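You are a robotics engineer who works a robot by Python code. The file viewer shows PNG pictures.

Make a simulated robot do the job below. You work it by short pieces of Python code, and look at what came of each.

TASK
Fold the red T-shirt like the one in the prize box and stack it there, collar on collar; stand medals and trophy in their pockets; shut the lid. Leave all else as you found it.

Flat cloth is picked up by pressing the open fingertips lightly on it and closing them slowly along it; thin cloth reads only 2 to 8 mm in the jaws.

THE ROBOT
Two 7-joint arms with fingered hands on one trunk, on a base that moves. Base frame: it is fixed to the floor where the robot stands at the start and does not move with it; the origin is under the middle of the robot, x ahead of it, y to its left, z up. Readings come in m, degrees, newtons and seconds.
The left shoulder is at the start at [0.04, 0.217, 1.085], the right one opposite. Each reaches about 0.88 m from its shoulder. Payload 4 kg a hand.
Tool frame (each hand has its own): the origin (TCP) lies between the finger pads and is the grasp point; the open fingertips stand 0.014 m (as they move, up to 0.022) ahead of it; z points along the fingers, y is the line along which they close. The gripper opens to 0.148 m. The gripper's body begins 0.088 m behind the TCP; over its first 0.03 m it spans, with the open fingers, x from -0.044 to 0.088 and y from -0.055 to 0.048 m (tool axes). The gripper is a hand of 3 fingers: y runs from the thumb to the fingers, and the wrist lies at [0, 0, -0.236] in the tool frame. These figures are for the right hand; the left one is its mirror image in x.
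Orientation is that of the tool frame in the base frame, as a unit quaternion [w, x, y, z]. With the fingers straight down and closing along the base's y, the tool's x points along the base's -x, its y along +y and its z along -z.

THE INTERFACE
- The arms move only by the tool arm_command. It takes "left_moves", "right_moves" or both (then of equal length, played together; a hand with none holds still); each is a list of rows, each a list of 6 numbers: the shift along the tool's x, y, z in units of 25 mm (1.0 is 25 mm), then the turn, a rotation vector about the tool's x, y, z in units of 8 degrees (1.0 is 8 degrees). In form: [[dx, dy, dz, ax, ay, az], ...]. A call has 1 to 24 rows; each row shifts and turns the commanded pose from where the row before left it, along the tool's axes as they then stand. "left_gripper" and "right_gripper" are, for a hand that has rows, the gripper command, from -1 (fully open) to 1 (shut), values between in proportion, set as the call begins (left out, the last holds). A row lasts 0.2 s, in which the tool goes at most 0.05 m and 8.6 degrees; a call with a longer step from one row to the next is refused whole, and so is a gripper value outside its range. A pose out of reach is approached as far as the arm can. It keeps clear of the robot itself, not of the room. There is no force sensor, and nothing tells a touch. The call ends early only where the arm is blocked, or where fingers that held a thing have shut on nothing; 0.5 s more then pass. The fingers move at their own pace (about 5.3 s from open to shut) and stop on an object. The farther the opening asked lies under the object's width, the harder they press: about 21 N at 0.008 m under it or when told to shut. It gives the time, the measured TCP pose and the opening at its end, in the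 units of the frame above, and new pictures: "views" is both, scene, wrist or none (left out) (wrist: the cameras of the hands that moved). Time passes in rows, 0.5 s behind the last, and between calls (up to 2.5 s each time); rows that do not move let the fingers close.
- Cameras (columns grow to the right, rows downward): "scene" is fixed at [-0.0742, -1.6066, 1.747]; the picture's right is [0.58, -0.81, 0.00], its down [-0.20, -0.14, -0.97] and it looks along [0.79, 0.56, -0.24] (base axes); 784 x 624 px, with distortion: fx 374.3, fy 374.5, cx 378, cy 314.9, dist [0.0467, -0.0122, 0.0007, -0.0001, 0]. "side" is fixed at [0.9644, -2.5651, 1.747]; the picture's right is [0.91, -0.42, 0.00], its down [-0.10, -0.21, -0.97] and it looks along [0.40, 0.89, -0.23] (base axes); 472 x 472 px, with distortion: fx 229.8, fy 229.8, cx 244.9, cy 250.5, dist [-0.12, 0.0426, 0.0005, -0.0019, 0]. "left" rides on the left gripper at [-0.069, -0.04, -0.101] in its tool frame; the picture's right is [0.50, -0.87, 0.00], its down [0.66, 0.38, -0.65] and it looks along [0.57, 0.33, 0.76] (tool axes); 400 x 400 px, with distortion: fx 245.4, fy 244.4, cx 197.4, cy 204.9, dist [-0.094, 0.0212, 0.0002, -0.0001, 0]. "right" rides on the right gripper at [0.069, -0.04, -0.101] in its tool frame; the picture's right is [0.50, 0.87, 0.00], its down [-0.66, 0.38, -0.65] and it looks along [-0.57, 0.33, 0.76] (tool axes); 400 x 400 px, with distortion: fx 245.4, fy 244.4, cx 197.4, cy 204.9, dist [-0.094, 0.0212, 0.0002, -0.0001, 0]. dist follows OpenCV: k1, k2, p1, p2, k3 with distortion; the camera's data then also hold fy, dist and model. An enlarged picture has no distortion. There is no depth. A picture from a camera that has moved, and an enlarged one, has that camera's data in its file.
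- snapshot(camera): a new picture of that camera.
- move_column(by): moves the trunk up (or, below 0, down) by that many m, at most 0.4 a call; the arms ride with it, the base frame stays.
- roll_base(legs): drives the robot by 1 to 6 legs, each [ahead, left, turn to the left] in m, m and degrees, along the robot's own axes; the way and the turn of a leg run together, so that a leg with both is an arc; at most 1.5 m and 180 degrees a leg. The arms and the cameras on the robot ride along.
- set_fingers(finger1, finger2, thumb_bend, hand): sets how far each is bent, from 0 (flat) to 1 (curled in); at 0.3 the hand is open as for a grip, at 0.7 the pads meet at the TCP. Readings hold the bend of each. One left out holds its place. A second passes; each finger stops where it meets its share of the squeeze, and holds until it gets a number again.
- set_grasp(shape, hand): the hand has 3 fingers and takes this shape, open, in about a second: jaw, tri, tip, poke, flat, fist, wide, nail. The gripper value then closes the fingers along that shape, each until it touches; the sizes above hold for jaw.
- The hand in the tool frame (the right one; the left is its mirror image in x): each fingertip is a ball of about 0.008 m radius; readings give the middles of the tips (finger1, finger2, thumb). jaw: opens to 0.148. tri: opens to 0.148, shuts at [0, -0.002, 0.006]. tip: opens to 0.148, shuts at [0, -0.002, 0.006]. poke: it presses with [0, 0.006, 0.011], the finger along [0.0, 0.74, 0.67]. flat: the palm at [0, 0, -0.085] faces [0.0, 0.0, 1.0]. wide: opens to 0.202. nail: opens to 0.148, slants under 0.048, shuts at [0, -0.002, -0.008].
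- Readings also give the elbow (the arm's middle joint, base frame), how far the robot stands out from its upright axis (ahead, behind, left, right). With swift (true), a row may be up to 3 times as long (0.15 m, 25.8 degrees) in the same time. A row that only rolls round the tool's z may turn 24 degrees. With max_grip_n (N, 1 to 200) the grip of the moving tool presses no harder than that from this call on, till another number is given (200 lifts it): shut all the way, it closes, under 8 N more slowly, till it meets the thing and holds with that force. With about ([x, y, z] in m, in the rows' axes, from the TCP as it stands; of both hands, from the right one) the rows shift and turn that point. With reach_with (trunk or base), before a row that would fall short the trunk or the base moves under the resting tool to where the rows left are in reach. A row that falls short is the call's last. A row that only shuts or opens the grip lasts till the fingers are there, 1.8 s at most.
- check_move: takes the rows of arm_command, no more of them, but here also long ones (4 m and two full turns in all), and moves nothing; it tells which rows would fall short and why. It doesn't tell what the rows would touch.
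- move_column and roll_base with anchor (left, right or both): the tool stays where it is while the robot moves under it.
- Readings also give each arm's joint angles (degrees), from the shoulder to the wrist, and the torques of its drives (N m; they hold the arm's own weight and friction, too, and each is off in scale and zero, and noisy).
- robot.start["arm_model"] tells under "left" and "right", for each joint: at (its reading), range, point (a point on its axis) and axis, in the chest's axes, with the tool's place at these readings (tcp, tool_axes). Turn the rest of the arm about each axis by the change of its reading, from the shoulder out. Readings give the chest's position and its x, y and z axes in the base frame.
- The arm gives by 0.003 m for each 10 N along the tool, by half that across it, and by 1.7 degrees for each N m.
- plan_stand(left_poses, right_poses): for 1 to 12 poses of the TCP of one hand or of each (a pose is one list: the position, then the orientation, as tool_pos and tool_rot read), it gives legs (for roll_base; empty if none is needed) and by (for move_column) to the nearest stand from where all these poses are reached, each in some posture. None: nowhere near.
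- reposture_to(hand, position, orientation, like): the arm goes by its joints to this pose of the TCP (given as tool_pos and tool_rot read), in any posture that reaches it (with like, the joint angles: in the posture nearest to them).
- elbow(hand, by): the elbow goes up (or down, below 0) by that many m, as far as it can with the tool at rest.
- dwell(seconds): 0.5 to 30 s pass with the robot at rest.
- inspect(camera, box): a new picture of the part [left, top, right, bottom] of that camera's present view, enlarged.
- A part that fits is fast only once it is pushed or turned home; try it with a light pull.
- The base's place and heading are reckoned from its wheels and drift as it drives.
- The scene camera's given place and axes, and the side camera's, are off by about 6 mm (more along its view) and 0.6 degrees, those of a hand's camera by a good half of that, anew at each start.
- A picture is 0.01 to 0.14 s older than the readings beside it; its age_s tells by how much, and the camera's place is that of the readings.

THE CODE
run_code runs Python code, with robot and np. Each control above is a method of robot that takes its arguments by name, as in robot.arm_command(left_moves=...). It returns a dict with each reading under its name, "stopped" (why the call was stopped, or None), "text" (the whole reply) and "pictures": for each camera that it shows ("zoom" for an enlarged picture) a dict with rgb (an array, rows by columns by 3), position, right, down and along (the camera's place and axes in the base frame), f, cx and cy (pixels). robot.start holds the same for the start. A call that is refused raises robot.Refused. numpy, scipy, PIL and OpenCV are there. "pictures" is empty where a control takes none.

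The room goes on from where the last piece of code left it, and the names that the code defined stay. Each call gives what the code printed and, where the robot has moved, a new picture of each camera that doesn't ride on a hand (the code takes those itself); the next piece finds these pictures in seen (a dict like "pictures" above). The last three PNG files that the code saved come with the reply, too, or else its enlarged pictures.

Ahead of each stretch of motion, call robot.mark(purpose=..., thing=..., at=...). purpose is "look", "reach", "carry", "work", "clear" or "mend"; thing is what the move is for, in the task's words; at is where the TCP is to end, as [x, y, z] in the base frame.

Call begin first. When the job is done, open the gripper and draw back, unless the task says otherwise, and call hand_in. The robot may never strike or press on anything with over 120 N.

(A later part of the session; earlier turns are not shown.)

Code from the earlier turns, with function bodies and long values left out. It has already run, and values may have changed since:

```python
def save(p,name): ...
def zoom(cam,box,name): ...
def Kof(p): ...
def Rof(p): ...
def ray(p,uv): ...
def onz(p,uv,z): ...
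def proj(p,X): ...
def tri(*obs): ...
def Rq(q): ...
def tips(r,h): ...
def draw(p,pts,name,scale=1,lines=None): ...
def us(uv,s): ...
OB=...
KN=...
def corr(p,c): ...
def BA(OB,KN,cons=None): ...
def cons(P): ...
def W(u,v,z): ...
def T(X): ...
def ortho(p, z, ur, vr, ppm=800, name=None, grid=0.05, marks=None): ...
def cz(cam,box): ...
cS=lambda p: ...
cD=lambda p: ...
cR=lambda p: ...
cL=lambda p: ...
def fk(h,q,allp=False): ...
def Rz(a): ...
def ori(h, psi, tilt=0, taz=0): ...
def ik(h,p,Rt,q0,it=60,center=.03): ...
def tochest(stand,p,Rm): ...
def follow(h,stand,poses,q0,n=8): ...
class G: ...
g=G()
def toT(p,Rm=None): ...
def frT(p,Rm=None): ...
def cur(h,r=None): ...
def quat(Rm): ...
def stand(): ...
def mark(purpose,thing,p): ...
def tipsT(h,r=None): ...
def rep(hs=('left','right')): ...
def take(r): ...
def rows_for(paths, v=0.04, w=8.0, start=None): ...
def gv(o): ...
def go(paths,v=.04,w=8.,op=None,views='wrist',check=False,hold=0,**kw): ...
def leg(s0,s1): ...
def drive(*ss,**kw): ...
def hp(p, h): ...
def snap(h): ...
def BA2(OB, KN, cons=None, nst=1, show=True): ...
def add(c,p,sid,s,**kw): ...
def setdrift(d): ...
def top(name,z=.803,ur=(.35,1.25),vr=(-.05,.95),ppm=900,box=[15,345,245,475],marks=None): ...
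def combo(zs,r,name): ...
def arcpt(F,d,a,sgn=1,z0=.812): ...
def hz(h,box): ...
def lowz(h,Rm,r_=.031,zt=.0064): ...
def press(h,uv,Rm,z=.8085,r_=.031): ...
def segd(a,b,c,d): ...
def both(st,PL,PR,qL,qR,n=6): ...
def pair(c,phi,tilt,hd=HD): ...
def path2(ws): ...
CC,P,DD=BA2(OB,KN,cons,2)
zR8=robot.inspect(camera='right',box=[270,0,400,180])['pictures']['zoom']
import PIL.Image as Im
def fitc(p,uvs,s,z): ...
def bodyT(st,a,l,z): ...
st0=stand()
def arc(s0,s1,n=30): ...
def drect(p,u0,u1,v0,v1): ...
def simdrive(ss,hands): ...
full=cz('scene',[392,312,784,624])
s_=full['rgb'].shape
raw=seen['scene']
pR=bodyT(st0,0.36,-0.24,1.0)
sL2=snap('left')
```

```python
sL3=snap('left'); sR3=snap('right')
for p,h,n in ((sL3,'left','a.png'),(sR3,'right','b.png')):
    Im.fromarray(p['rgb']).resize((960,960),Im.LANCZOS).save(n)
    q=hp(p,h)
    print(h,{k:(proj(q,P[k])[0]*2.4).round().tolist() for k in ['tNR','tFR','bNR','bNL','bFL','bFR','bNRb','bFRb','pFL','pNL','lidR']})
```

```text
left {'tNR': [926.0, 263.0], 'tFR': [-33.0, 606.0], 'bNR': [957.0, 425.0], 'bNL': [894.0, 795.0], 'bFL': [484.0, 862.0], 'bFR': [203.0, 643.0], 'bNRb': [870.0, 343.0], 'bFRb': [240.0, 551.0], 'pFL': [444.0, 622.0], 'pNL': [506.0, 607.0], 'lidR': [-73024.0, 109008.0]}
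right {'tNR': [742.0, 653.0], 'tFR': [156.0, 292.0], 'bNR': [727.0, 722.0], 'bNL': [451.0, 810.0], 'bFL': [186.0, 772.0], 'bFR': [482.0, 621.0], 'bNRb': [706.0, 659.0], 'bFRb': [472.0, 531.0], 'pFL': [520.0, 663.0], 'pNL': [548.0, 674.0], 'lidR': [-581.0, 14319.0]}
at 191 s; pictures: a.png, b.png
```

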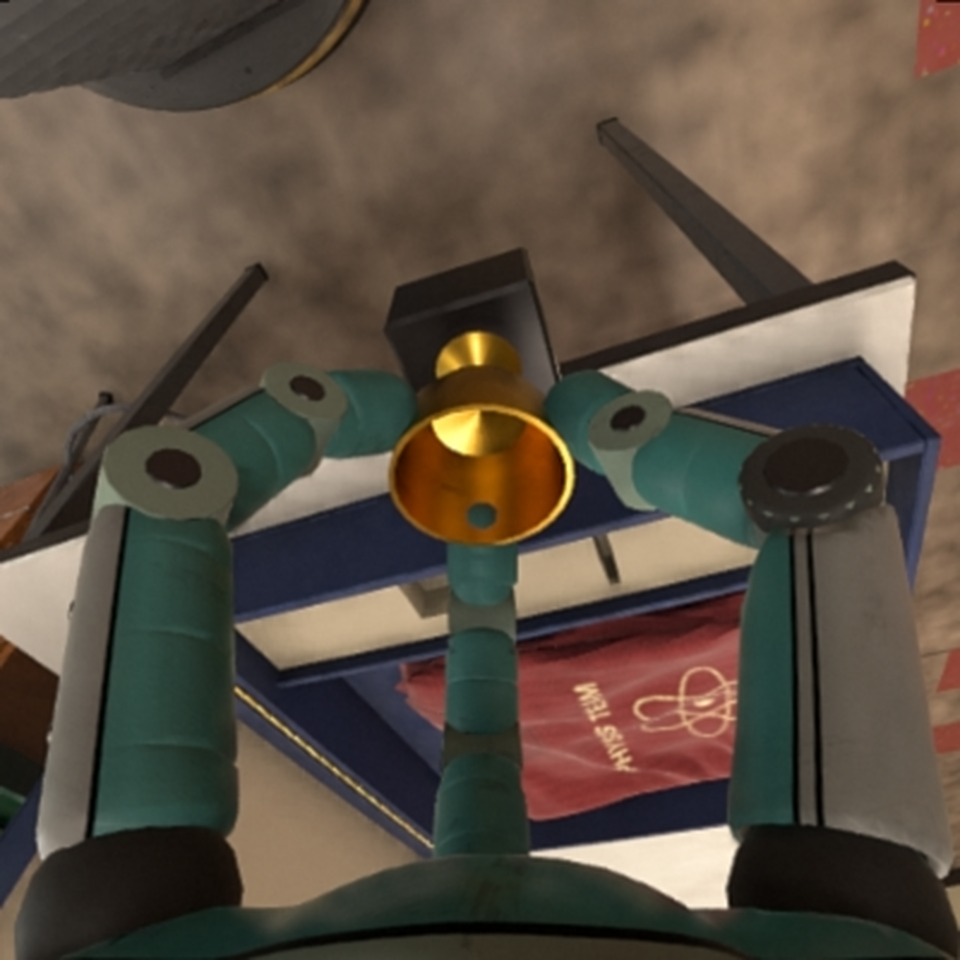

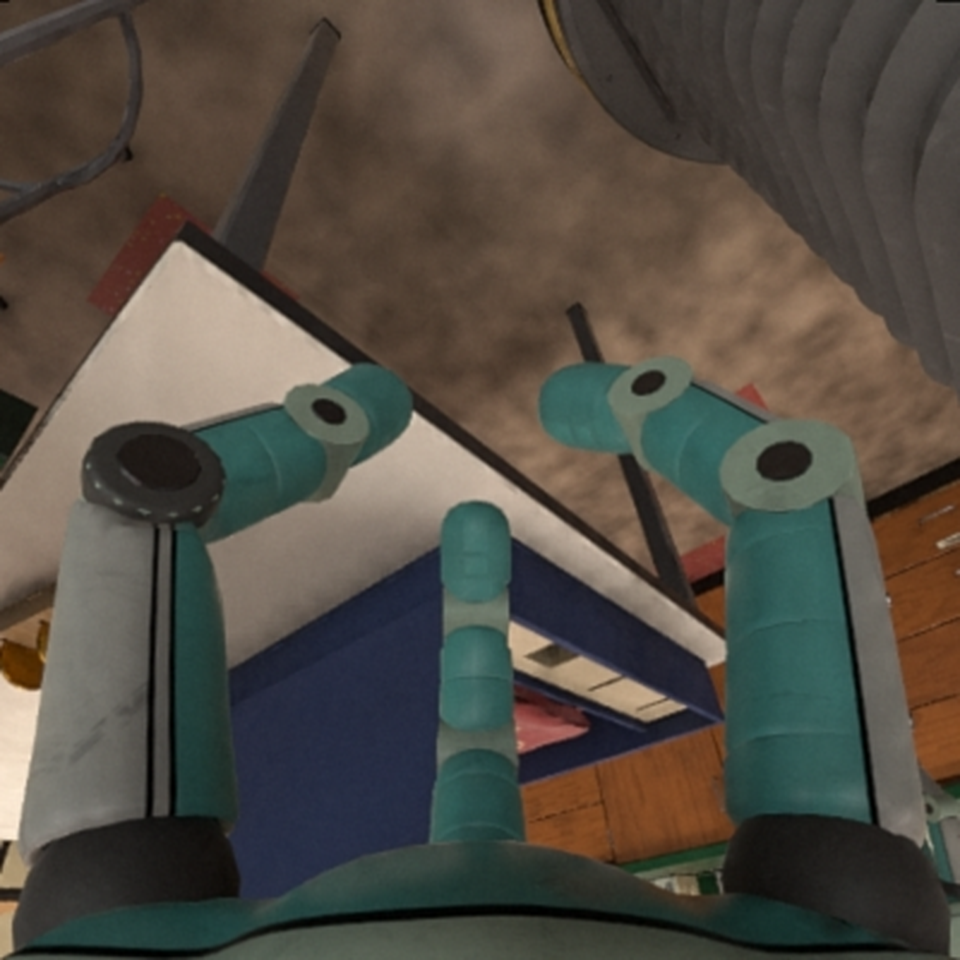

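```python
add('L',sL3,3,2.4,tNR=(916,277),bNR=(941,440),bNRb=(860,356),pFL=(421,618))
add('R',sR3,3,2.4,tFR=(179,238),bNR=(725,719),bNRb=(703,660))
Pold=dict(P); CCold=dict(CC)
CC,P,DD=BA2(OB,KN,cons,3)
print(DD); setdrift(DD[3]); print(stand())
print({k:T(P[k]).round(4).tolist() for k in ['tNR','tFR','bNR','bFR','pFL','pNL','lidR']})
```

```text
cost 25.82066761891219 big: [('bNR', 'S', 0, np.float64(2.3))]
S [-0.1174 -0.4392  0.4956] [0.0003 0.0059 0.0049]
D [ 0.5474  0.1011 -0.0709] [ 0.0013 -0.0033  0.0084]
R [-0.219   0.0993  0.4343] [ 0.0005 -0.0006 -0.0016]
L [ 0.0642 -0.2735 -0.2476] [-0.001  -0.0021 -0.0007]
drift [(array([-0.0006,  0.006 ]), np.float64(-0.11)), (array([-0.0097, -0.0069]), np.float64(-0.01)), (array([-0.0454, -0.0406]), np.float64(2.99))]
[[ 0.      0.      0.    ]
 [-0.0006  0.006  -0.0019]
 [-0.0097 -0.0069 -0.0002]
 [-0.0454 -0.0406  0.0522]]
(np.float64(0.8962519292447962), np.float64(-1.151812718013763), np.float64(90.59261893442745), 1.2149)
{'tNR': [0.4303, -0.6697, 0.7978], 'tFR': [1.1875, -0.6712, 0.7984], 'bNR': [0.4608, -0.6311, 0.8821], 'bFR': [0.9027, -0.6318, 0.8819], 'pFL': [0.7636, -0.5575, 0.8527], 'pNL': [0.7179, -0.5569, 0.8528], 'lidR': [1.0109, -0.6317, 1.3155]}
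at 191 s; pictures: none, as the robot has not moved
```

```python
mark('reach','medals',(1.14,-0.565,1.0))
drive((0.895,-0.924,90))
sL4=snap('left'); sR4=snap('right')
for p,h,n in ((sL4,'left','a.png'),(sR4,'right','b.png')):
    Im.fromarray(p['rgb']).resize((960,960),Im.LANCZOS).save(n)
    q=hp(p,h)
    print(h,{k:(proj(q,P[k])[0]*2.4).round().tolist() for k in ['tNR','tFR','bNR','bNL','bFL','bFR','bNRb','bFRb','pFL','pNL','lidR']})
```

```text
t 193.9 stopped None stand [ 0.897  -0.9233 89.9926  1.2149]
  left [ 0.6436 -0.5448  0.9986] zax [ 0.003 -0.003 -1.   ] open 0.0353 q [89.3, 57.4, -84.5, 129.3, -125.5, 115.1, 132.6] tau [15.59, -0.19, 6.66, 1.74, 0.05, 0.39, 0.04]
  right [ 1.1331 -0.5658  0.9983] zax [-0.172  0.036 -0.984] open 0.0343 q [93.2, 63.5, -90.0, 135.0, -115.6, 97.1, 113.5] tau [11.39, -0.37, 6.93, 0.66, 0.17, 0.01, -0.01]
left {'tNR': [1073.0, -574.0], 'tFR': [-399.0, 365.0], 'bNR': [1135.0, -393.0], 'bNL': [898.0, 693.0], 'bFL': [364.0, 786.0], 'bFR': [-162.0, 319.0], 'bNRb': [887.0, -210.0], 'bFRb': [-33.0, 252.0], 'pFL': [223.0, 322.0], 'pNL': [310.0, 286.0], 'lidR': [65896.0, -40787.0]}
right {'tNR': [924.0, 579.0], 'tFR': [549.0, -192.0], 'bNR': [925.0, 652.0], 'bNL': [559.0, 775.0], 'bFL': [292.0, 711.0], 'bFR': [816.0, 450.0], 'bNRb': [887.0, 586.0], 'bFRb': [756.0, 358.0], 'pFL': [756.0, 556.0], 'pNL': [773.0, 576.0], 'lidR': [-1065221.0, -1720328.0]}
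at 194 s; pictures: scene, side, a.png, b.png
```

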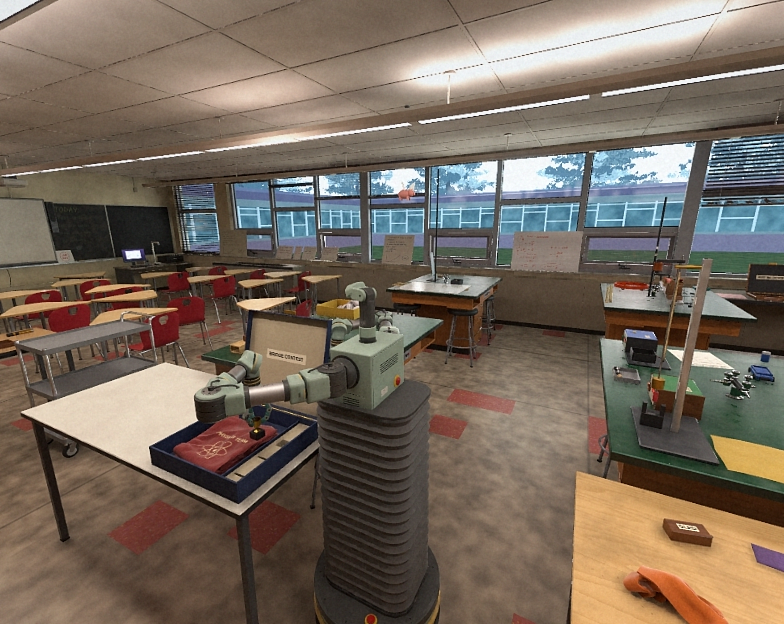

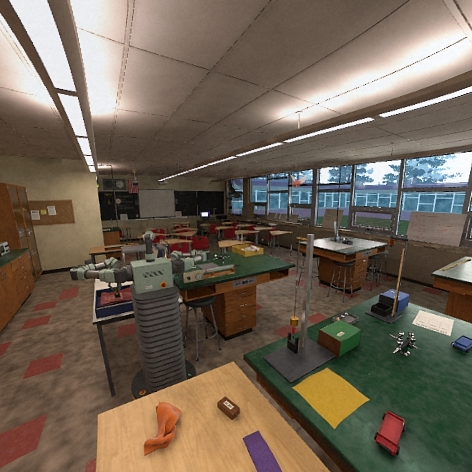

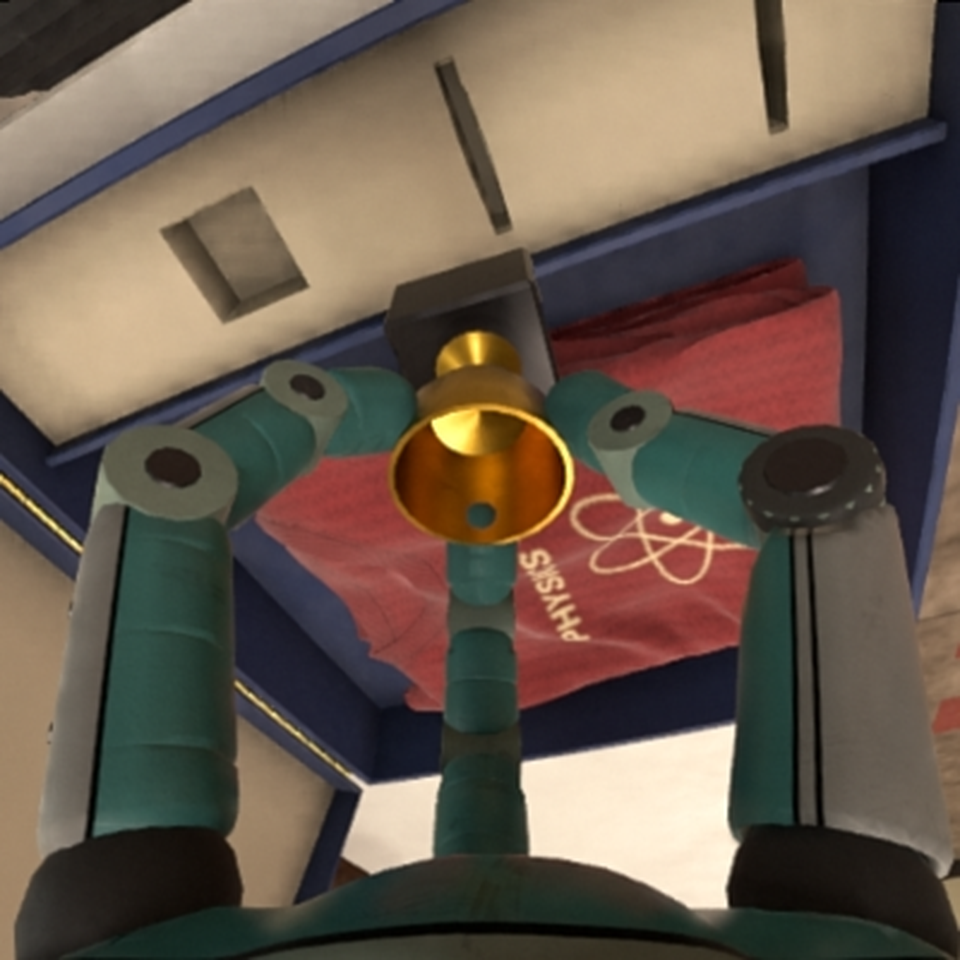

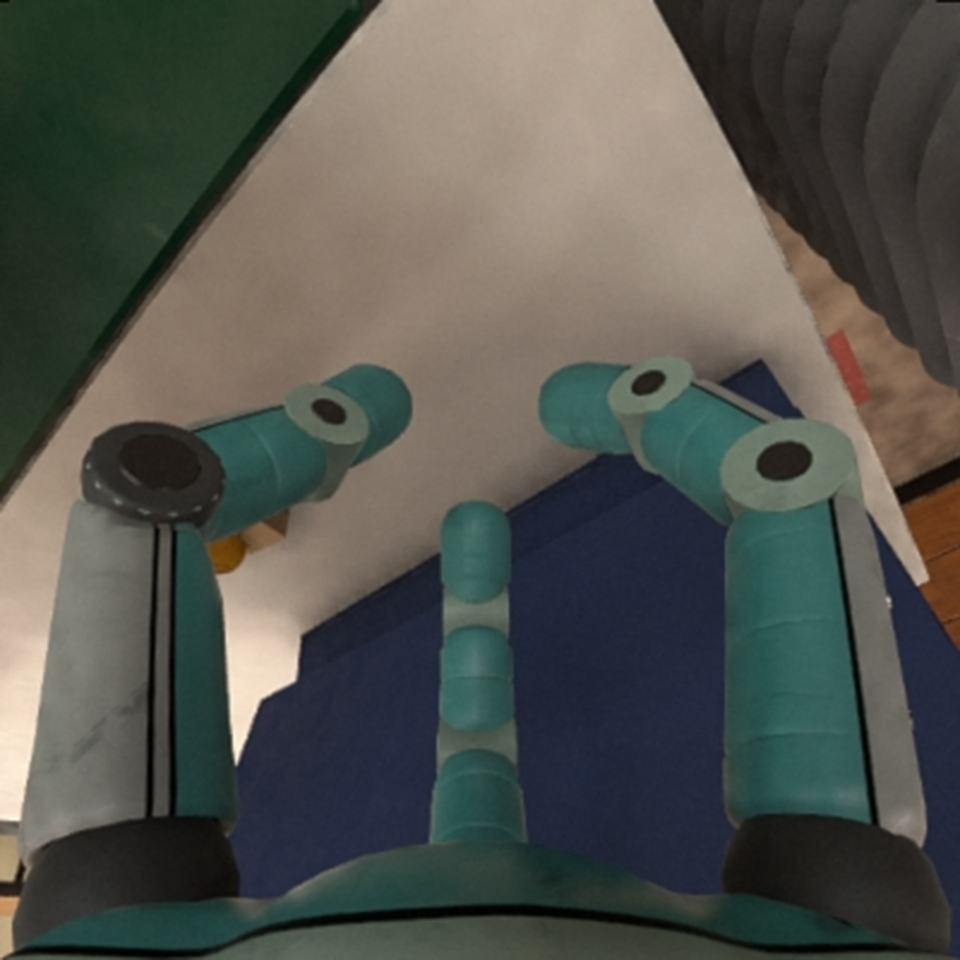

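```python
def rz(h,box): return robot.inspect(camera=h,box=box)['pictures']['zoom']
zA=rz('left',[55,65,140,150]); zB=rz('left',[155,15,240,100]); zC=rz('left',[290,0,360,70])
for z,n in ((zA,'a.png'),(zB,'b.png'),(zC,'c.png')): Im.fromarray(z['rgb']).resize((1000,1000),Im.LANCZOS).save(n)
```

```text
at 194 s; pictures: a.png, b.png, c.png
```

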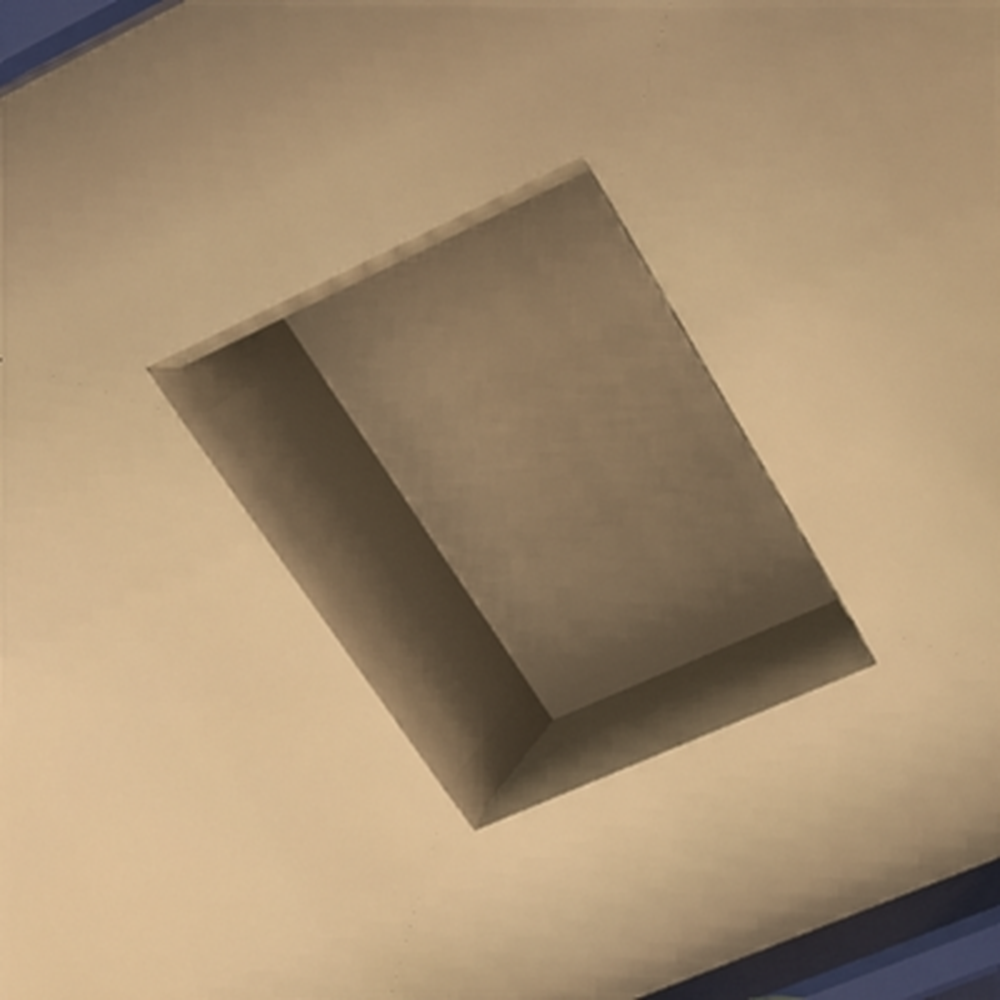

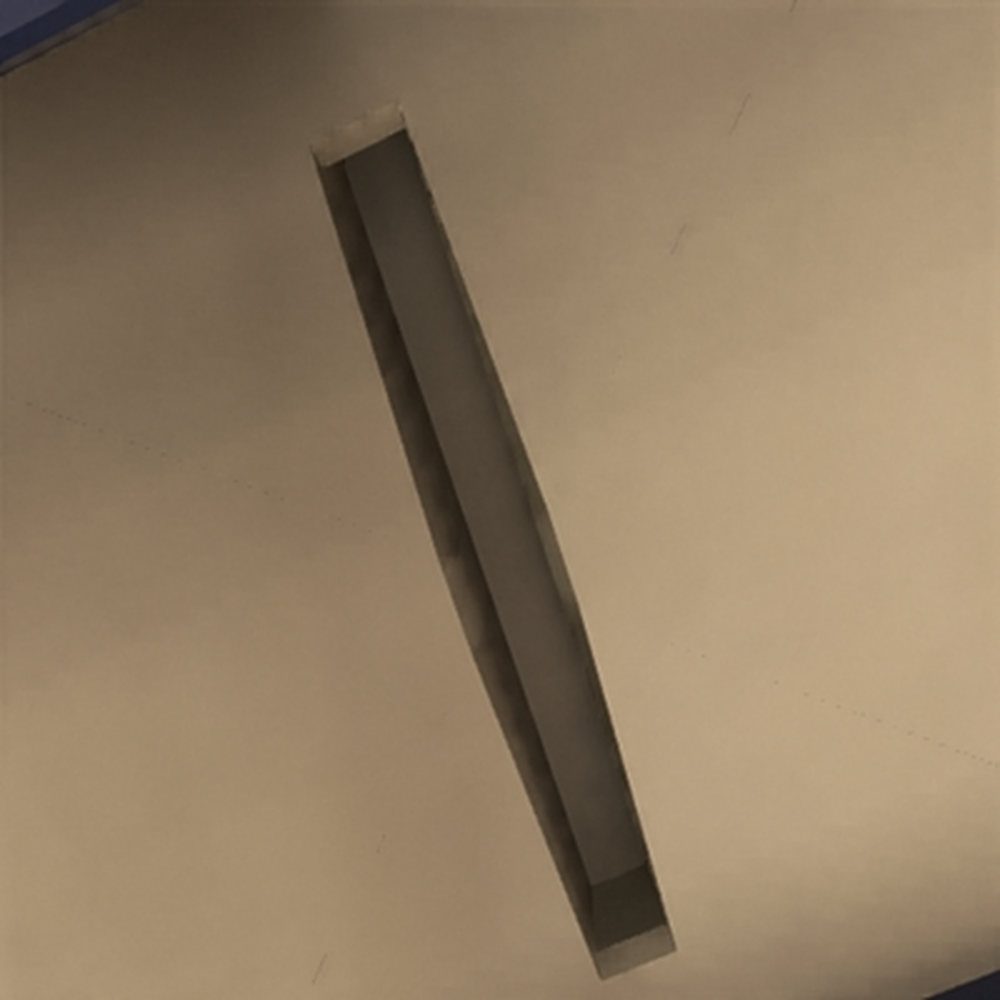

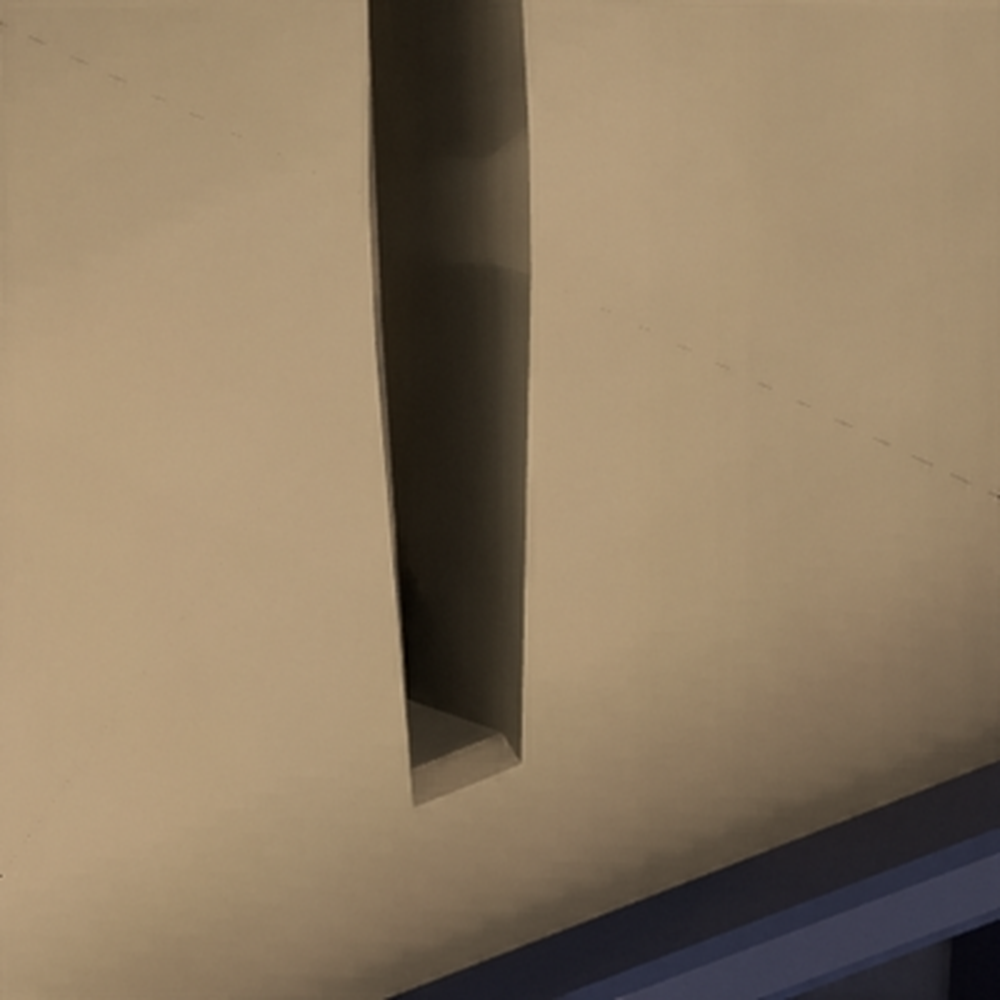

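```python
add('L',zA,4,2.5,pFL=(477,830),pNL=(876,663))
add('L',zB,4,2.5,BFR=(310,150),BNR=(400,100),BFL=(603,980),BNL=(677,950))
add('L',zC,4,2.5,AFL=(414,806),ANL=(522,762))
add('R',zR8,2,2.4,BFL=(482,190),BNL=(472,243),BFR=(878,159),BNR=(852,214),AFL=(366,807),ANL=(360,836))
add('L',sL4,4,2.4,bFL=(363,785))
add('R',sR4,4,2.4,tNR=(930,582),bFRb=(761,358))
print(KN, cons)
CC,P,DD=BA2(OB,KN,cons,4)
setdrift(DD[4]); print(stand())
for k in ['pFL','pNL','BFL','BNL','BFR','BNR','AFL','ANL','bFR','bFL']: print(k,T(P[k]).round(4))
a=hp(zA,'left'); b=hp(zB,'left')
zt=0.8528
print('pocket',[T(onz(a,us(uv,2.5),zt)).round(4).tolist() for uv in [(477,830),(876,663),(146,368),(582,157)]])
for z in (0.84,0.835,0.83,0.825,0.82): print(z,T(onz(a,us((553,720),2.5),z)).round(4),[T(onz(b,us(uv,2.5),z)).round(4).tolist() for uv in [(591,886),(648,864),(345,158)]])
print('slotB',[T(onz(b,us(uv,2.5),zt)).round(4).tolist() for uv in [(310,150),(400,100),(603,980),(677,950),(440,560),(548,505),(475,655),(583,620)]])
```

```text
33,  35],
        [ 35,  32,  33],
        [ 37,  33,  33]],

       [[128,  88,  52],
        [129,  89,  54],
        [129,  87,  53],
        ...,
        [ 34,  32,  33],
        [ 34,  31,  32],
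        [ 38,  35,  35]],

       ...,

       [[102, 111,  94],
        [105, 113,  96],
        [104, 113,  96],
        ...,
        [ 32,  35,  51],
        [ 32,  33,  52],
        [ 30,  31,  50]],

       [[ 97, 107,  90],
        [ 99, 107,  91],
        [104, 111,  96],
        ...,
        [ 33,  35,  52],
        [ 33,  33,  51],
        [ 30,  32,  49]],

       [[ 96, 105,  88],
        [ 94, 103,  87],
        [101, 110,  95],
        ...,
        [ 33,  34,  51],
        [ 31,  33,  49],
        [ 30,  31,  48]]], shape=(472, 472, 3), dtype=uint8)}, array([119.75, 273.75]), array([ 0.3325, -0.3077,  1.2792])), ('D', {'position': array([ 0.9644, -2.5651,  1.747 ]), 'right': array([ 0.9095, -0.4157,  0.    ]), 'down': array([-0.0953, -0.2086, -0.9733]), 'along': array([ 0.4046,  0.8853, -0.2293]), 'f': 1459.2, 'cx': 1324.7, 'cy': 223.0, 'age_s': 0.076, 'rgb': array([[[127,  84,  52],
        [129,  87,  53],
        [129,  88,  55],
        ...,
        [ 36,  35,  36],
        [ 39,  36,  37],
        [ 38,  37,  36]],

       [[129,  87,  52],
        [130,  89,  54],
        [128,  85,  52],
        ...,
        [ 36,  33,  35],
        [ 35,  32,  33],
        [ 37,  33,  33]],

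       [[128,  88,  52],
        [129,  89,  54],
        [129,  87,  53],
        ...,
        [ 34,  32,  33],
        [ 34,  31,  32],
        [ 38,  35,  35]],

       ...,

       [[102, 111,  94],
        [105, 113,  96],
        [104, 113,  96],
        ...,
        [ 32,  35,  51],
        [ 32,  33,  52],
        [ 30,  31,  50]],

       [[ 97, 107,  90],
        [ 99, 107,  91],
        [104, 111,  96],
        ...,
        [ 33,  35,  52],
        [ 33,  33,  51],
        [ 30,  32,  49]],

       [[ 96, 105,  88],
        [ 94, 103,  87],
        [101, 110,  95],
        ...,
        [ 33,  34,  51],
        [ 31,  33,  49],
        [ 30,  31,  48]]], shape=(472, 472, 3), dtype=uint8)}, array([257.25, 261.25]), array([ 0.4743, -0.3077,  1.28  ])), ('D', {'position': array([ 0.9644, -2.5651,  1.747 ]), 'right': array([ 0.9095, -0.4157,  0.    ]), 'down': array([-0.0953, -0.2086, -0.9733]), 'along': array([ 0.4046,  0.8853, -0.2293]), 'f': 1459.2, 'cx': 1324.7, 'cy': 223.0, 'age_s': 0.076, 'rgb': array([[[127,  84,  52],
        [129,  87,  53],
        [129,  88,  55],
        ...,
        [ 36,  35,  36],
        [ 39,  36,  37],
        [ 38,  37,  36]],

       [[129,  87,  52],
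        [130,  89,  54],
        [128,  85,  52],
        ...,
        [ 36,  33,  35],
        [ 35,  32,  33],
        [ 37,  33,  33]],

       [[128,  88,  52],
        [129,  89,  54],
        [129,  87,  53],
        ...,
        [ 34,  32,  33],
        [ 34,  31,  32],
        [ 38,  35,  35]],

       ...,

       [[102, 111,  94],
        [105, 113,  96],
        [104, 113,  96],
        ...,
        [ 32,  35,  51],
        [ 32,  33,  52],
        [ 30,  31,  50]],

       [[ 97, 107,  90],
        [ 99, 107,  91],
        [104, 111,  96],
        ...,
        [ 33,  35,  52],
        [ 33,  33,  51],
        [ 30,  32,  49]],

       [[ 96, 105,  88],
        [ 94, 103,  87],
        [101, 110,  95],
        ...,
        [ 33,  34,  51],
        [ 31,  33,  49],
        [ 30,  31,  48]]], shape=(472, 472, 3), dtype=uint8)}, array([161.25, 291.75]), array([ 0.4037, -0.431 ,  1.2805])), ('D', {'position': array([ 0.9644, -2.5651,  1.747 ]), 'right': array([ 0.9095, -0.4157,  0.    ]), 'down': array([-0.0953, -0.2086, -0.9733]), 'along': array([ 0.4046,  0.8853, -0.2293]), 'f': 1459.2, 'cx': 1324.7, 'cy': 223.0, 'age_s': 0.076, 'rgb': array([[[127,  84,  52],
        [129,  87,  53],
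        [129,  88,  55],
        ...,
        [ 36,  35,  36],
        [ 39,  36,  37],
        [ 38,  37,  36]],

       [[129,  87,  52],
        [130,  89,  54],
        [128,  85,  52],
        ...,
        [ 36,  33,  35],
        [ 35,  32,  33],
        [ 37,  33,  33]],

       [[128,  88,  52],
        [129,  89,  54],
        [129,  87,  53],
        ...,
        [ 34,  32,  33],
        [ 34,  31,  32],
        [ 38,  35,  35]],

       ...,

       [[102, 111,  94],
        [105, 113,  96],
        [104, 113,  96],
        ...,
        [ 32,  35,  51],
        [ 32,  33,  52],
        [ 30,  31,  50]],

       [[ 97, 107,  90],
        [ 99, 107,  91],
        [104, 111,  96],
        ...,
        [ 33,  35,  52],
        [ 33,  33,  51],
        [ 30,  32,  49]],

       [[ 96, 105,  88],
        [ 94, 103,  87],
        [101, 110,  95],
        ...,
        [ 33,  34,  51],
        [ 31,  33,  49],
        [ 30,  31,  48]]], shape=(472, 472, 3), dtype=uint8)}, array([282.25, 242.75]), array([ 0.4508, -0.0336,  1.2482])), ('D', {'position': array([ 0.9644, -2.5651,  1.747 ]), 'right': array([ 0.9095, -0.4157,  0.    ]), 'down': array([-0.0953, -0.2086, -0.9733]), 'along': array([ 0.4046,  0.8853, -0.2293]), 'f': 1459.2, 'cx': 1324.7, 'cy': 223.0, 'age_s': 0.076, 'rgb': array([[[127,  84,  52],
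        [129,  87,  53],
        [129,  88,  55],
        ...,
        [ 36,  35,  36],
        [ 39,  36,  37],
        [ 38,  37,  36]],

       [[129,  87,  52],
        [130,  89,  54],
        [128,  85,  52],
        ...,
        [ 36,  33,  35],
        [ 35,  32,  33],
        [ 37,  33,  33]],

       [[128,  88,  52],
        [129,  89,  54],
        [129,  87,  53],
        ...,
        [ 34,  32,  33],
        [ 34,  31,  32],
        [ 38,  35,  35]],

       ...,

       [[102, 111,  94],
        [105, 113,  96],
        [104, 113,  96],
        ...,
        [ 32,  35,  51],
        [ 32,  33,  52],
        [ 30,  31,  50]],

       [[ 97, 107,  90],
        [ 99, 107,  91],
        [104, 111,  96],
        ...,
        [ 33,  35,  52],
        [ 33,  33,  51],
        [ 30,  32,  49]],

       [[ 96, 105,  88],
        [ 94, 103,  87],
        [101, 110,  95],
        ...,
        [ 33,  34,  51],
        [ 31,  33,  49],
        [ 30,  31,  48]]], shape=(472, 472, 3), dtype=uint8)}, array([355.25, 219.75]), array([0.5203, 0.0894, 1.2484]))] <function cons at 0x7f1a12f963e0>
cost 29.772604545176428 big: []
S [-0.0815 -0.4469  0.447 ] [0.0005 0.006  0.0048]
D [ 0.5698  0.0947 -0.1366] [ 0.0018 -0.0042  0.008 ]
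R [-0.2561  0.0962  0.3829] [ 0.0001 -0.0007 -0.0016]
L [-0.0575 -0.3384 -0.1902] [-0.0002 -0.0031 -0.0019]
drift [(array([-0.0009,  0.0057]), np.float64(-0.12)), (array([-0.0101, -0.01  ]), np.float64(0.18)), (array([-0.0451, -0.0415]), np.float64(3.08)), (array([-0.0453, -0.0415]), np.float64(3.09))]
(np.float64(0.8985111830597806), np.float64(-0.9225358779576482), np.float64(90.09253736888277), 1.2149)
pFL [ 0.7644 -0.5567  0.8529]
pNL [ 0.7181 -0.5571  0.853 ]
BFL [ 0.6355 -0.5481  0.8523]
BNL [ 0.6284 -0.5482  0.8523]
BFR [ 0.6361 -0.613   0.852 ]
BNR [ 0.6287 -0.6133  0.8499]
AFL [ 0.5261 -0.5488  0.8522]
ANL [ 0.5188 -0.5489  0.852 ]
bFR [ 0.9035 -0.6323  0.8822]
bFL [ 0.9042 -0.1521  0.8817]
pocket [[0.7645, -0.5566, 0.8528], [0.7182, -0.557, 0.8528], [0.765, -0.6033, 0.8528], [0.7185, -0.6035, 0.8528]]
0.84 [ 0.7575 -0.5604  0.84  ] [[0.6347, -0.5529, 0.84], [0.6291, -0.5528, 0.84], [0.6348, -0.6112, 0.84]]
0.835 [ 0.7603 -0.5592  0.835 ] [[0.6351, -0.5516, 0.835], [0.6294, -0.5515, 0.835], [0.6351, -0.611, 0.835]]
0.83 [ 0.763  -0.5581  0.83  ] [[0.6355, -0.5502, 0.83], [0.6296, -0.5502, 0.83], [0.6355, -0.6108, 0.83]]
0.825 [ 0.7657 -0.5569  0.825 ] [[0.6358, -0.5489, 0.825], [0.6299, -0.5488, 0.825], [0.6359, -0.6106, 0.825]]
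0.82 [ 0.7685 -0.5558  0.82  ] [[0.6362, -0.5476, 0.82], [0.6302, -0.5475, 0.82], [0.6363, -0.6104, 0.82]]
slotB [[0.6361, -0.613, 0.8528], [0.6286, -0.6133, 0.8528], [0.6355, -0.5483, 0.8528], [0.6283, -0.5483, 0.8528], [0.637, -0.5844, 0.8528], [0.6272, -0.5849, 0.8528], [0.6368, -0.5769, 0.8528], [0.6274, -0.5761, 0.8528]]
at 194 s; pictures: none, as the robot has not moved
```

```python
RM=ori('right',138.4,10,168.4)
zM0=rz('right',[70,190,140,260])
mark('reach','medal',(1.088,-0.297,0.915))
go({'right':[((1.115,-0.43,0.965),RM),((1.088,-0.297,0.915),RM)]},v=[.04,.03])
rep(('right',)); print(T(np.array(g.r['right_elbow'])) if 'right_elbow' in g.r else '')
sR5=snap('right'); Im.fromarray(sR5['rgb']).resize((960,960),Im.LANCZOS).save('a.png')
zM1=rz('right',[130,70,270,210]); Im.fromarray(zM1['rgb']).resize((1000,1000),Im.LANCZOS).save('b.png')
Im.fromarray(zM0['rgb']).resize((800,800),Im.LANCZOS).save('c.png')
```

```text
right rows 9 err mm [-0.3 -1.4  1. ] deg [ 0.1 -0.1  0.1]
t 196.3 stopped None stand [ 0.8985 -0.9226 90.0925  1.2149]
  right [ 1.0877 -0.2984  0.916 ] zax [-0.169  0.036 -0.985] open 0.0343 q [84.8, 29.2, -92.5, 64.9, -112.1, 90.5, 79.5] tau [19.85, -0.28, 6.99, 0.24, 0.2, -0.1, -0.06]
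[ 1.2871 -0.5881  1.184 ]
at 196 s; pictures: scene, side, a.png, b.png, c.png
```

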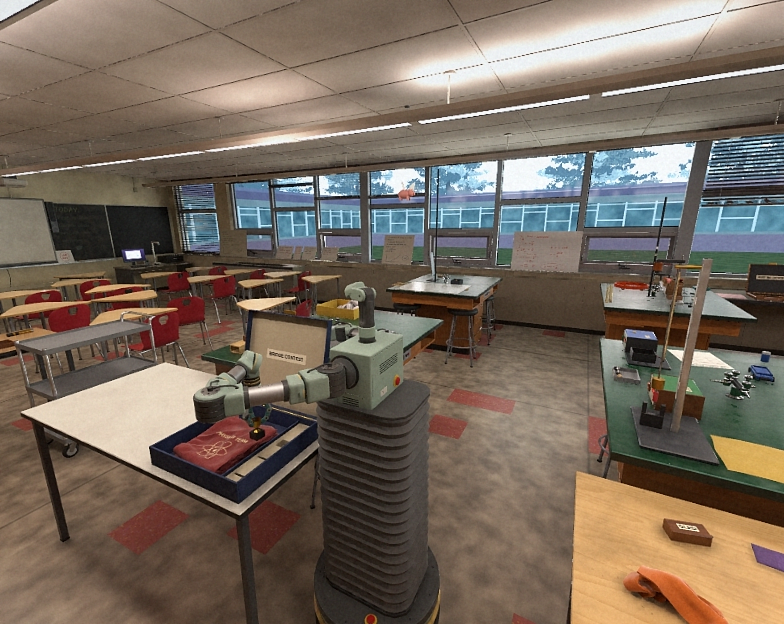

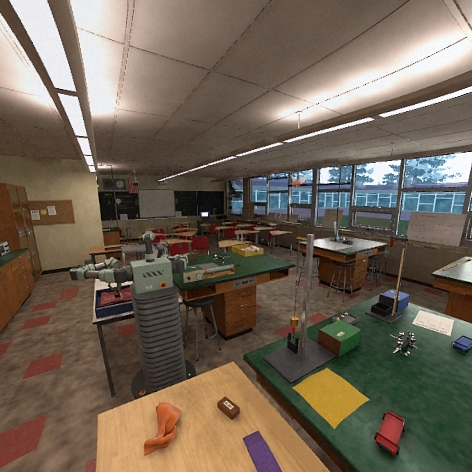

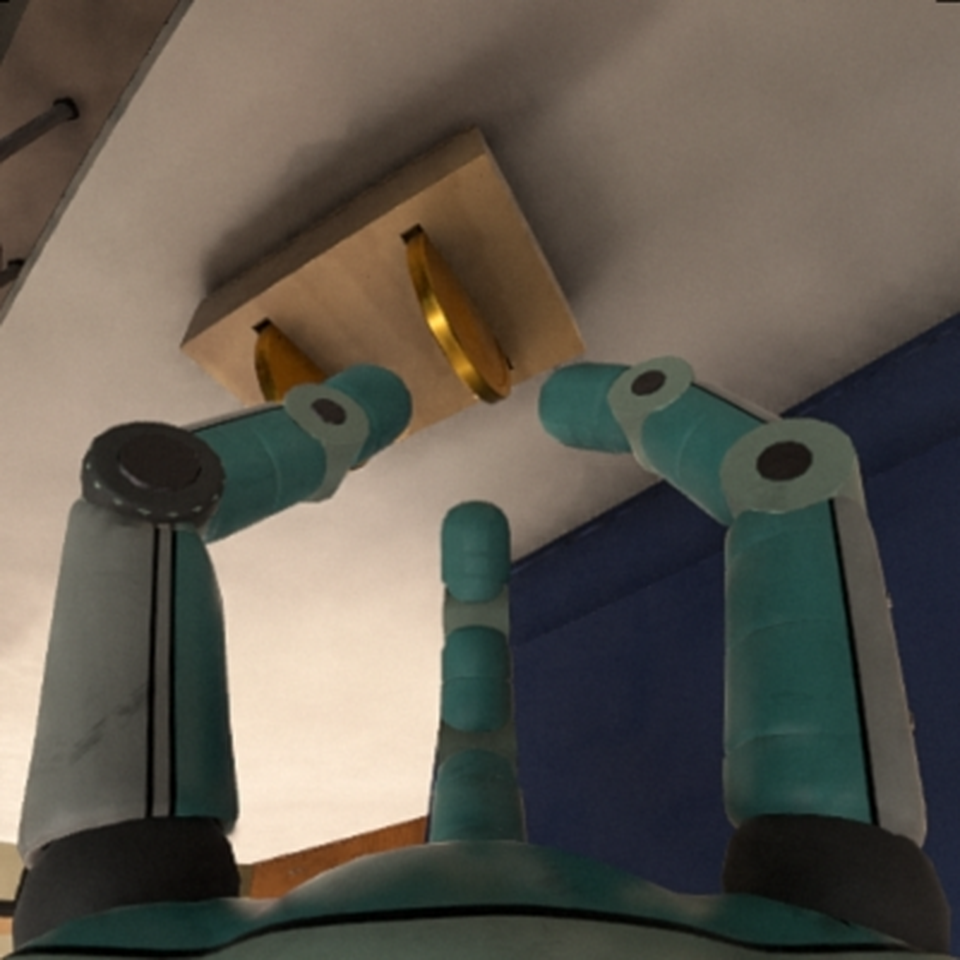

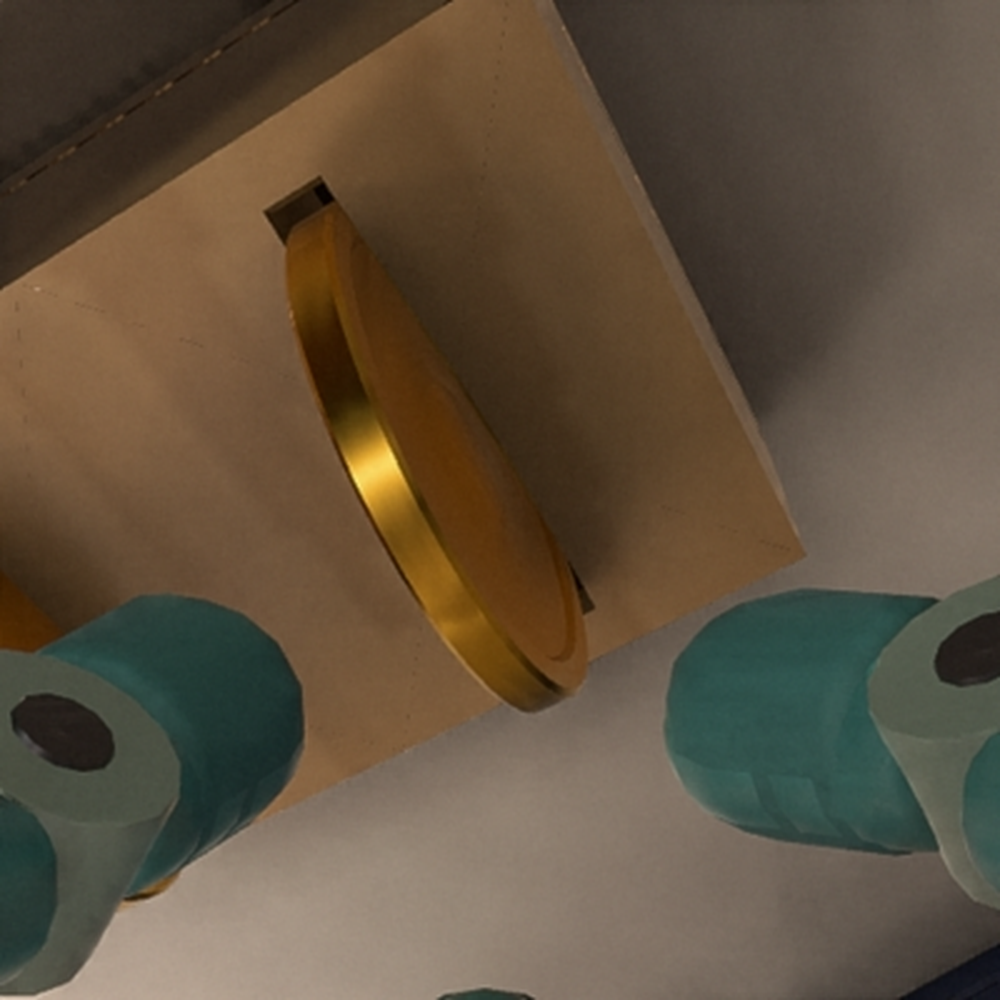

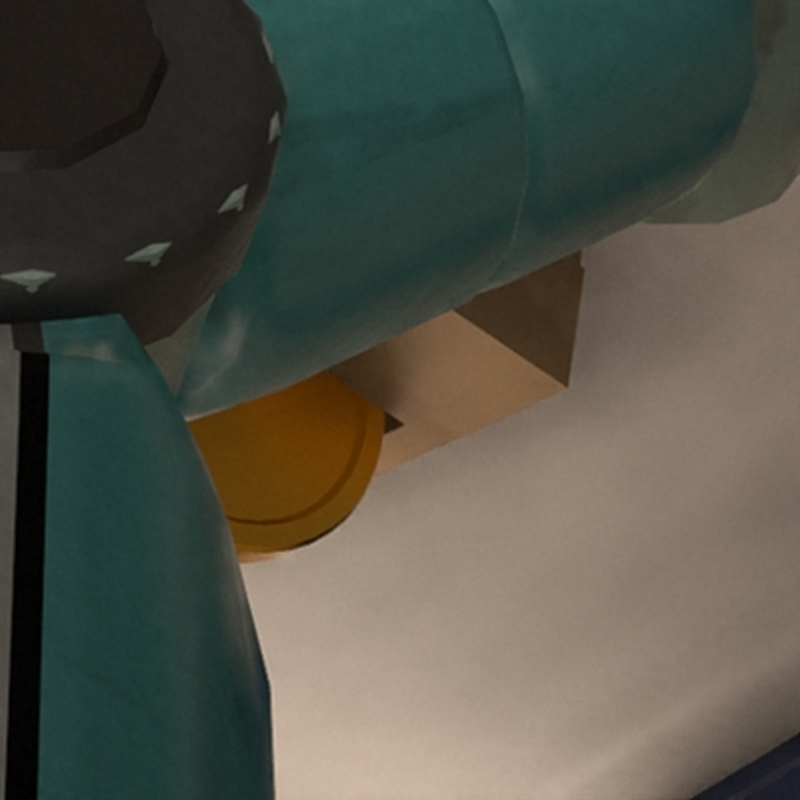

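```python
m0=hp(zM0,'right'); m1=hp(zM1,'right'); s5=hp(sR5,'right')
def tT(*o):
    r=tri(*o); 
    return (T(r[0]).round(4),r[1:]) if isinstance(r,tuple) else T(r).round(4)
print('corner',tT((m0,us((568,387),2)),(m1,us((806,554),2.5))))
print('slot end',tT((m0,us((404,426),2)),(m1,us((594,608),2.5))))
for z in (0.826,0.828,0.830):
    print(z,'rack',[T(onz(s5,us(uv,2.4),z)).round(4).tolist()[:2] for uv in [(487,152),(181,347),(585,350)]])
    print('   slot1',[T(onz(m1,us(uv,2.5),z)).round(4).tolist()[:2] for uv in [(264,211),(320,177),(594,608)]],'slot2',[T(onz(s5,us(uv,2.4),z)).round(4).tolist()[:2] for uv in [(251,328),(268,317)]])
print('bottom',T(onz(s5,us((477,126),2.4),0.7985)).round(4),T(onz(s5,us((205,298),2.4),0.7985)).round(4))
```

```text
corner (array([ 1.0304, -0.3135,  0.8301]), ([0.0007, 0.0007],))
slot end (array([ 1.0435, -0.2891,  0.8307]), ([0.0008, 0.0008],))
0.826 rack [[1.1079, -0.3307], [1.1336, -0.2109], [1.0289, -0.3123]]
   slot1 [[1.1076, -0.2949], [1.106, -0.3017], [1.0411, -0.2875]] slot2 [[1.1205, -0.2344], [1.1189, -0.2421]]
0.828 rack [[1.1085, -0.3309], [1.134, -0.2125], [1.0304, -0.3128]]
   slot1 [[1.1083, -0.2956], [1.1067, -0.3024], [1.0426, -0.2883]] slot2 [[1.121, -0.2358], [1.1194, -0.2434]]
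0.83 rack [[1.1092, -0.3312], [1.1344, -0.2141], [1.032, -0.3133]]
   slot1 [[1.1089, -0.2963], [1.1074, -0.303], [1.044, -0.2891]] slot2 [[1.1215, -0.2372], [1.12, -0.2447]]
bottom [ 1.107  -0.3296  0.7985] [ 1.1333 -0.2151  0.7985]
at 196 s; pictures: none, as the robot has not moved
```

```python
from scipy.optimize import least_squares
def circ(c,n,r,N=360):
    n=np.array(n)/np.linalg.norm(n); a=np.cross(n,[0,0,1.]); a/=np.linalg.norm(a); b=np.cross(a,n); t=np.linspace(0,2*np.pi,N)
    return np.array(c)+r*(np.outer(np.cos(t),a)+np.outer(np.sin(t),b))
def WT(X): return np.array([W(*x) for x in X])
def dcurve(p,X,uvs,s):
    C=proj(p,WT(X)); out=[]
    for uv in uvs:
        q=np.array(us(uv,s)); d=C[1:]-C[:-1]; t=np.clip(((q-C[:-1])*d).sum(1)/(d*d).sum(1),0,1); e=q-(C[:-1]+t[:,None]*d); i=np.argmin((e*e).sum(1))
        out.append((d[i,0]*e[i,1]-d[i,1]*e[i,0])/np.linalg.norm(d[i]))
    return np.array(out)
def nrm(az,ln): az,ln=np.radians([az,ln]); return np.array([np.cos(az)*np.cos(ln),np.sin(az)*np.cos(ln),np.sin(ln)])
nearF=[(333,215),(338,290),(362,385),(405,475),(450,560),(500,630),(548,680),(575,688),(588,655),(578,590)]
farF=[(287,250),(293,330),(325,425),(370,520),(420,605),(470,672),(520,710)]
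near0=[(384,425),(378,465),(355,508),(318,540),(275,552)]
def res(x):
    c=x[:3]; n=nrm(x[3],x[4]); r=x[5]; t=x[6]
    s=np.array([1.076,-0.2923,0.829])
    return np.r_[dcurve(m1,circ(c-n*t/2,n,r,90),nearF,2.5),dcurve(m1,circ(c+n*t/2,n,r,90),farF,2.5),0.3*dcurve(m0,circ(c-n*t/2,n,r,90),near0,2),((s-c)@n)/0.0005,(x[3]-77.5)/1.5]
f=least_squares(res,[1.076,-0.292,0.835,77.5,0,0.029,0.005],x_scale=[.001,.001,.001,1,1,.001,.001])
print(f.x.round(4),np.round(f.fun,1))
st=stand()
r=follow('right',st,[((1.0877,-0.2984,0.916),RM),((1.076,-0.292,0.85),RM),((1.089,-0.2337,0.85),RM),((1.097,-0.236,0.90),RM)],g.r['right_joint angles'])
```

```text
[ 1.0757 -0.292   0.8354 78.4624 -1.4294  0.0294  0.0054] [-0.  -1.   1.3  0.   0.4 -0.5 -0.7 -1.3 -0.5 -0.1  0.   0.2 -0.  -0.3 -0.2  0.3  0.2  0.4  0.9  1.3  1.8  1.8 -0.2  0.6]
right [ 1.088 -0.298  0.916] [  88.   28. -100.   62. -104.   86.   79.] err 0.000 0.0 worst 0.000 elbow [ 1.26 -0.55  1.2 ]
right [ 1.076 -0.292  0.85 ] [  81.   23.  -99.   54. -104.   80.   78.] err 0.000 0.0 worst 0.000 elbow [ 1.23 -0.54  1.16]
right [ 1.089 -0.234  0.85 ] [  79.   10. -100.   19.  -98.   86.   54.] err 0.012 0.8 worst 0.012 elbow [ 1.14 -0.53  1.14]
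right [ 1.097 -0.236  0.9  ] [  83.    7.  -98.   11. -101.   94.   46.] err 0.001 0.2 worst 0.011 elbow [ 1.13 -0.52  1.17]
at 196 s; pictures: none, as the robot has not moved
```

```python
RM=ori('right',137.8,10,167.8)
go({'right':[((1.101,-0.233,0.90),RM),((1.093,-0.231,0.857),RM),((1.093,-0.231,0.90),RM)]},v=.03,check=True)
zM2=rz('right',[90,115,170,195]); Im.fromarray(zM2['rgb']).resize((1000,1000),Im.LANCZOS).save('b.png')
```

```text
7 rows: right hand would fall short: row 4, 5 (row 4: the arm is stretched; short by 0.012 m and 0.0 degrees; the last pose is in reach with the trunk moved by -0.05 m; with reach_with the robot looks for a place from which the rows are in reach)
right fingertips at the last pose, as now bent (base frame): [[1.151, -0.128, 0.897], [1.136, -0.088, 0.899], [1.178, -0.093, 0.892]]
at 196 s; pictures: scene, side, b.png
```

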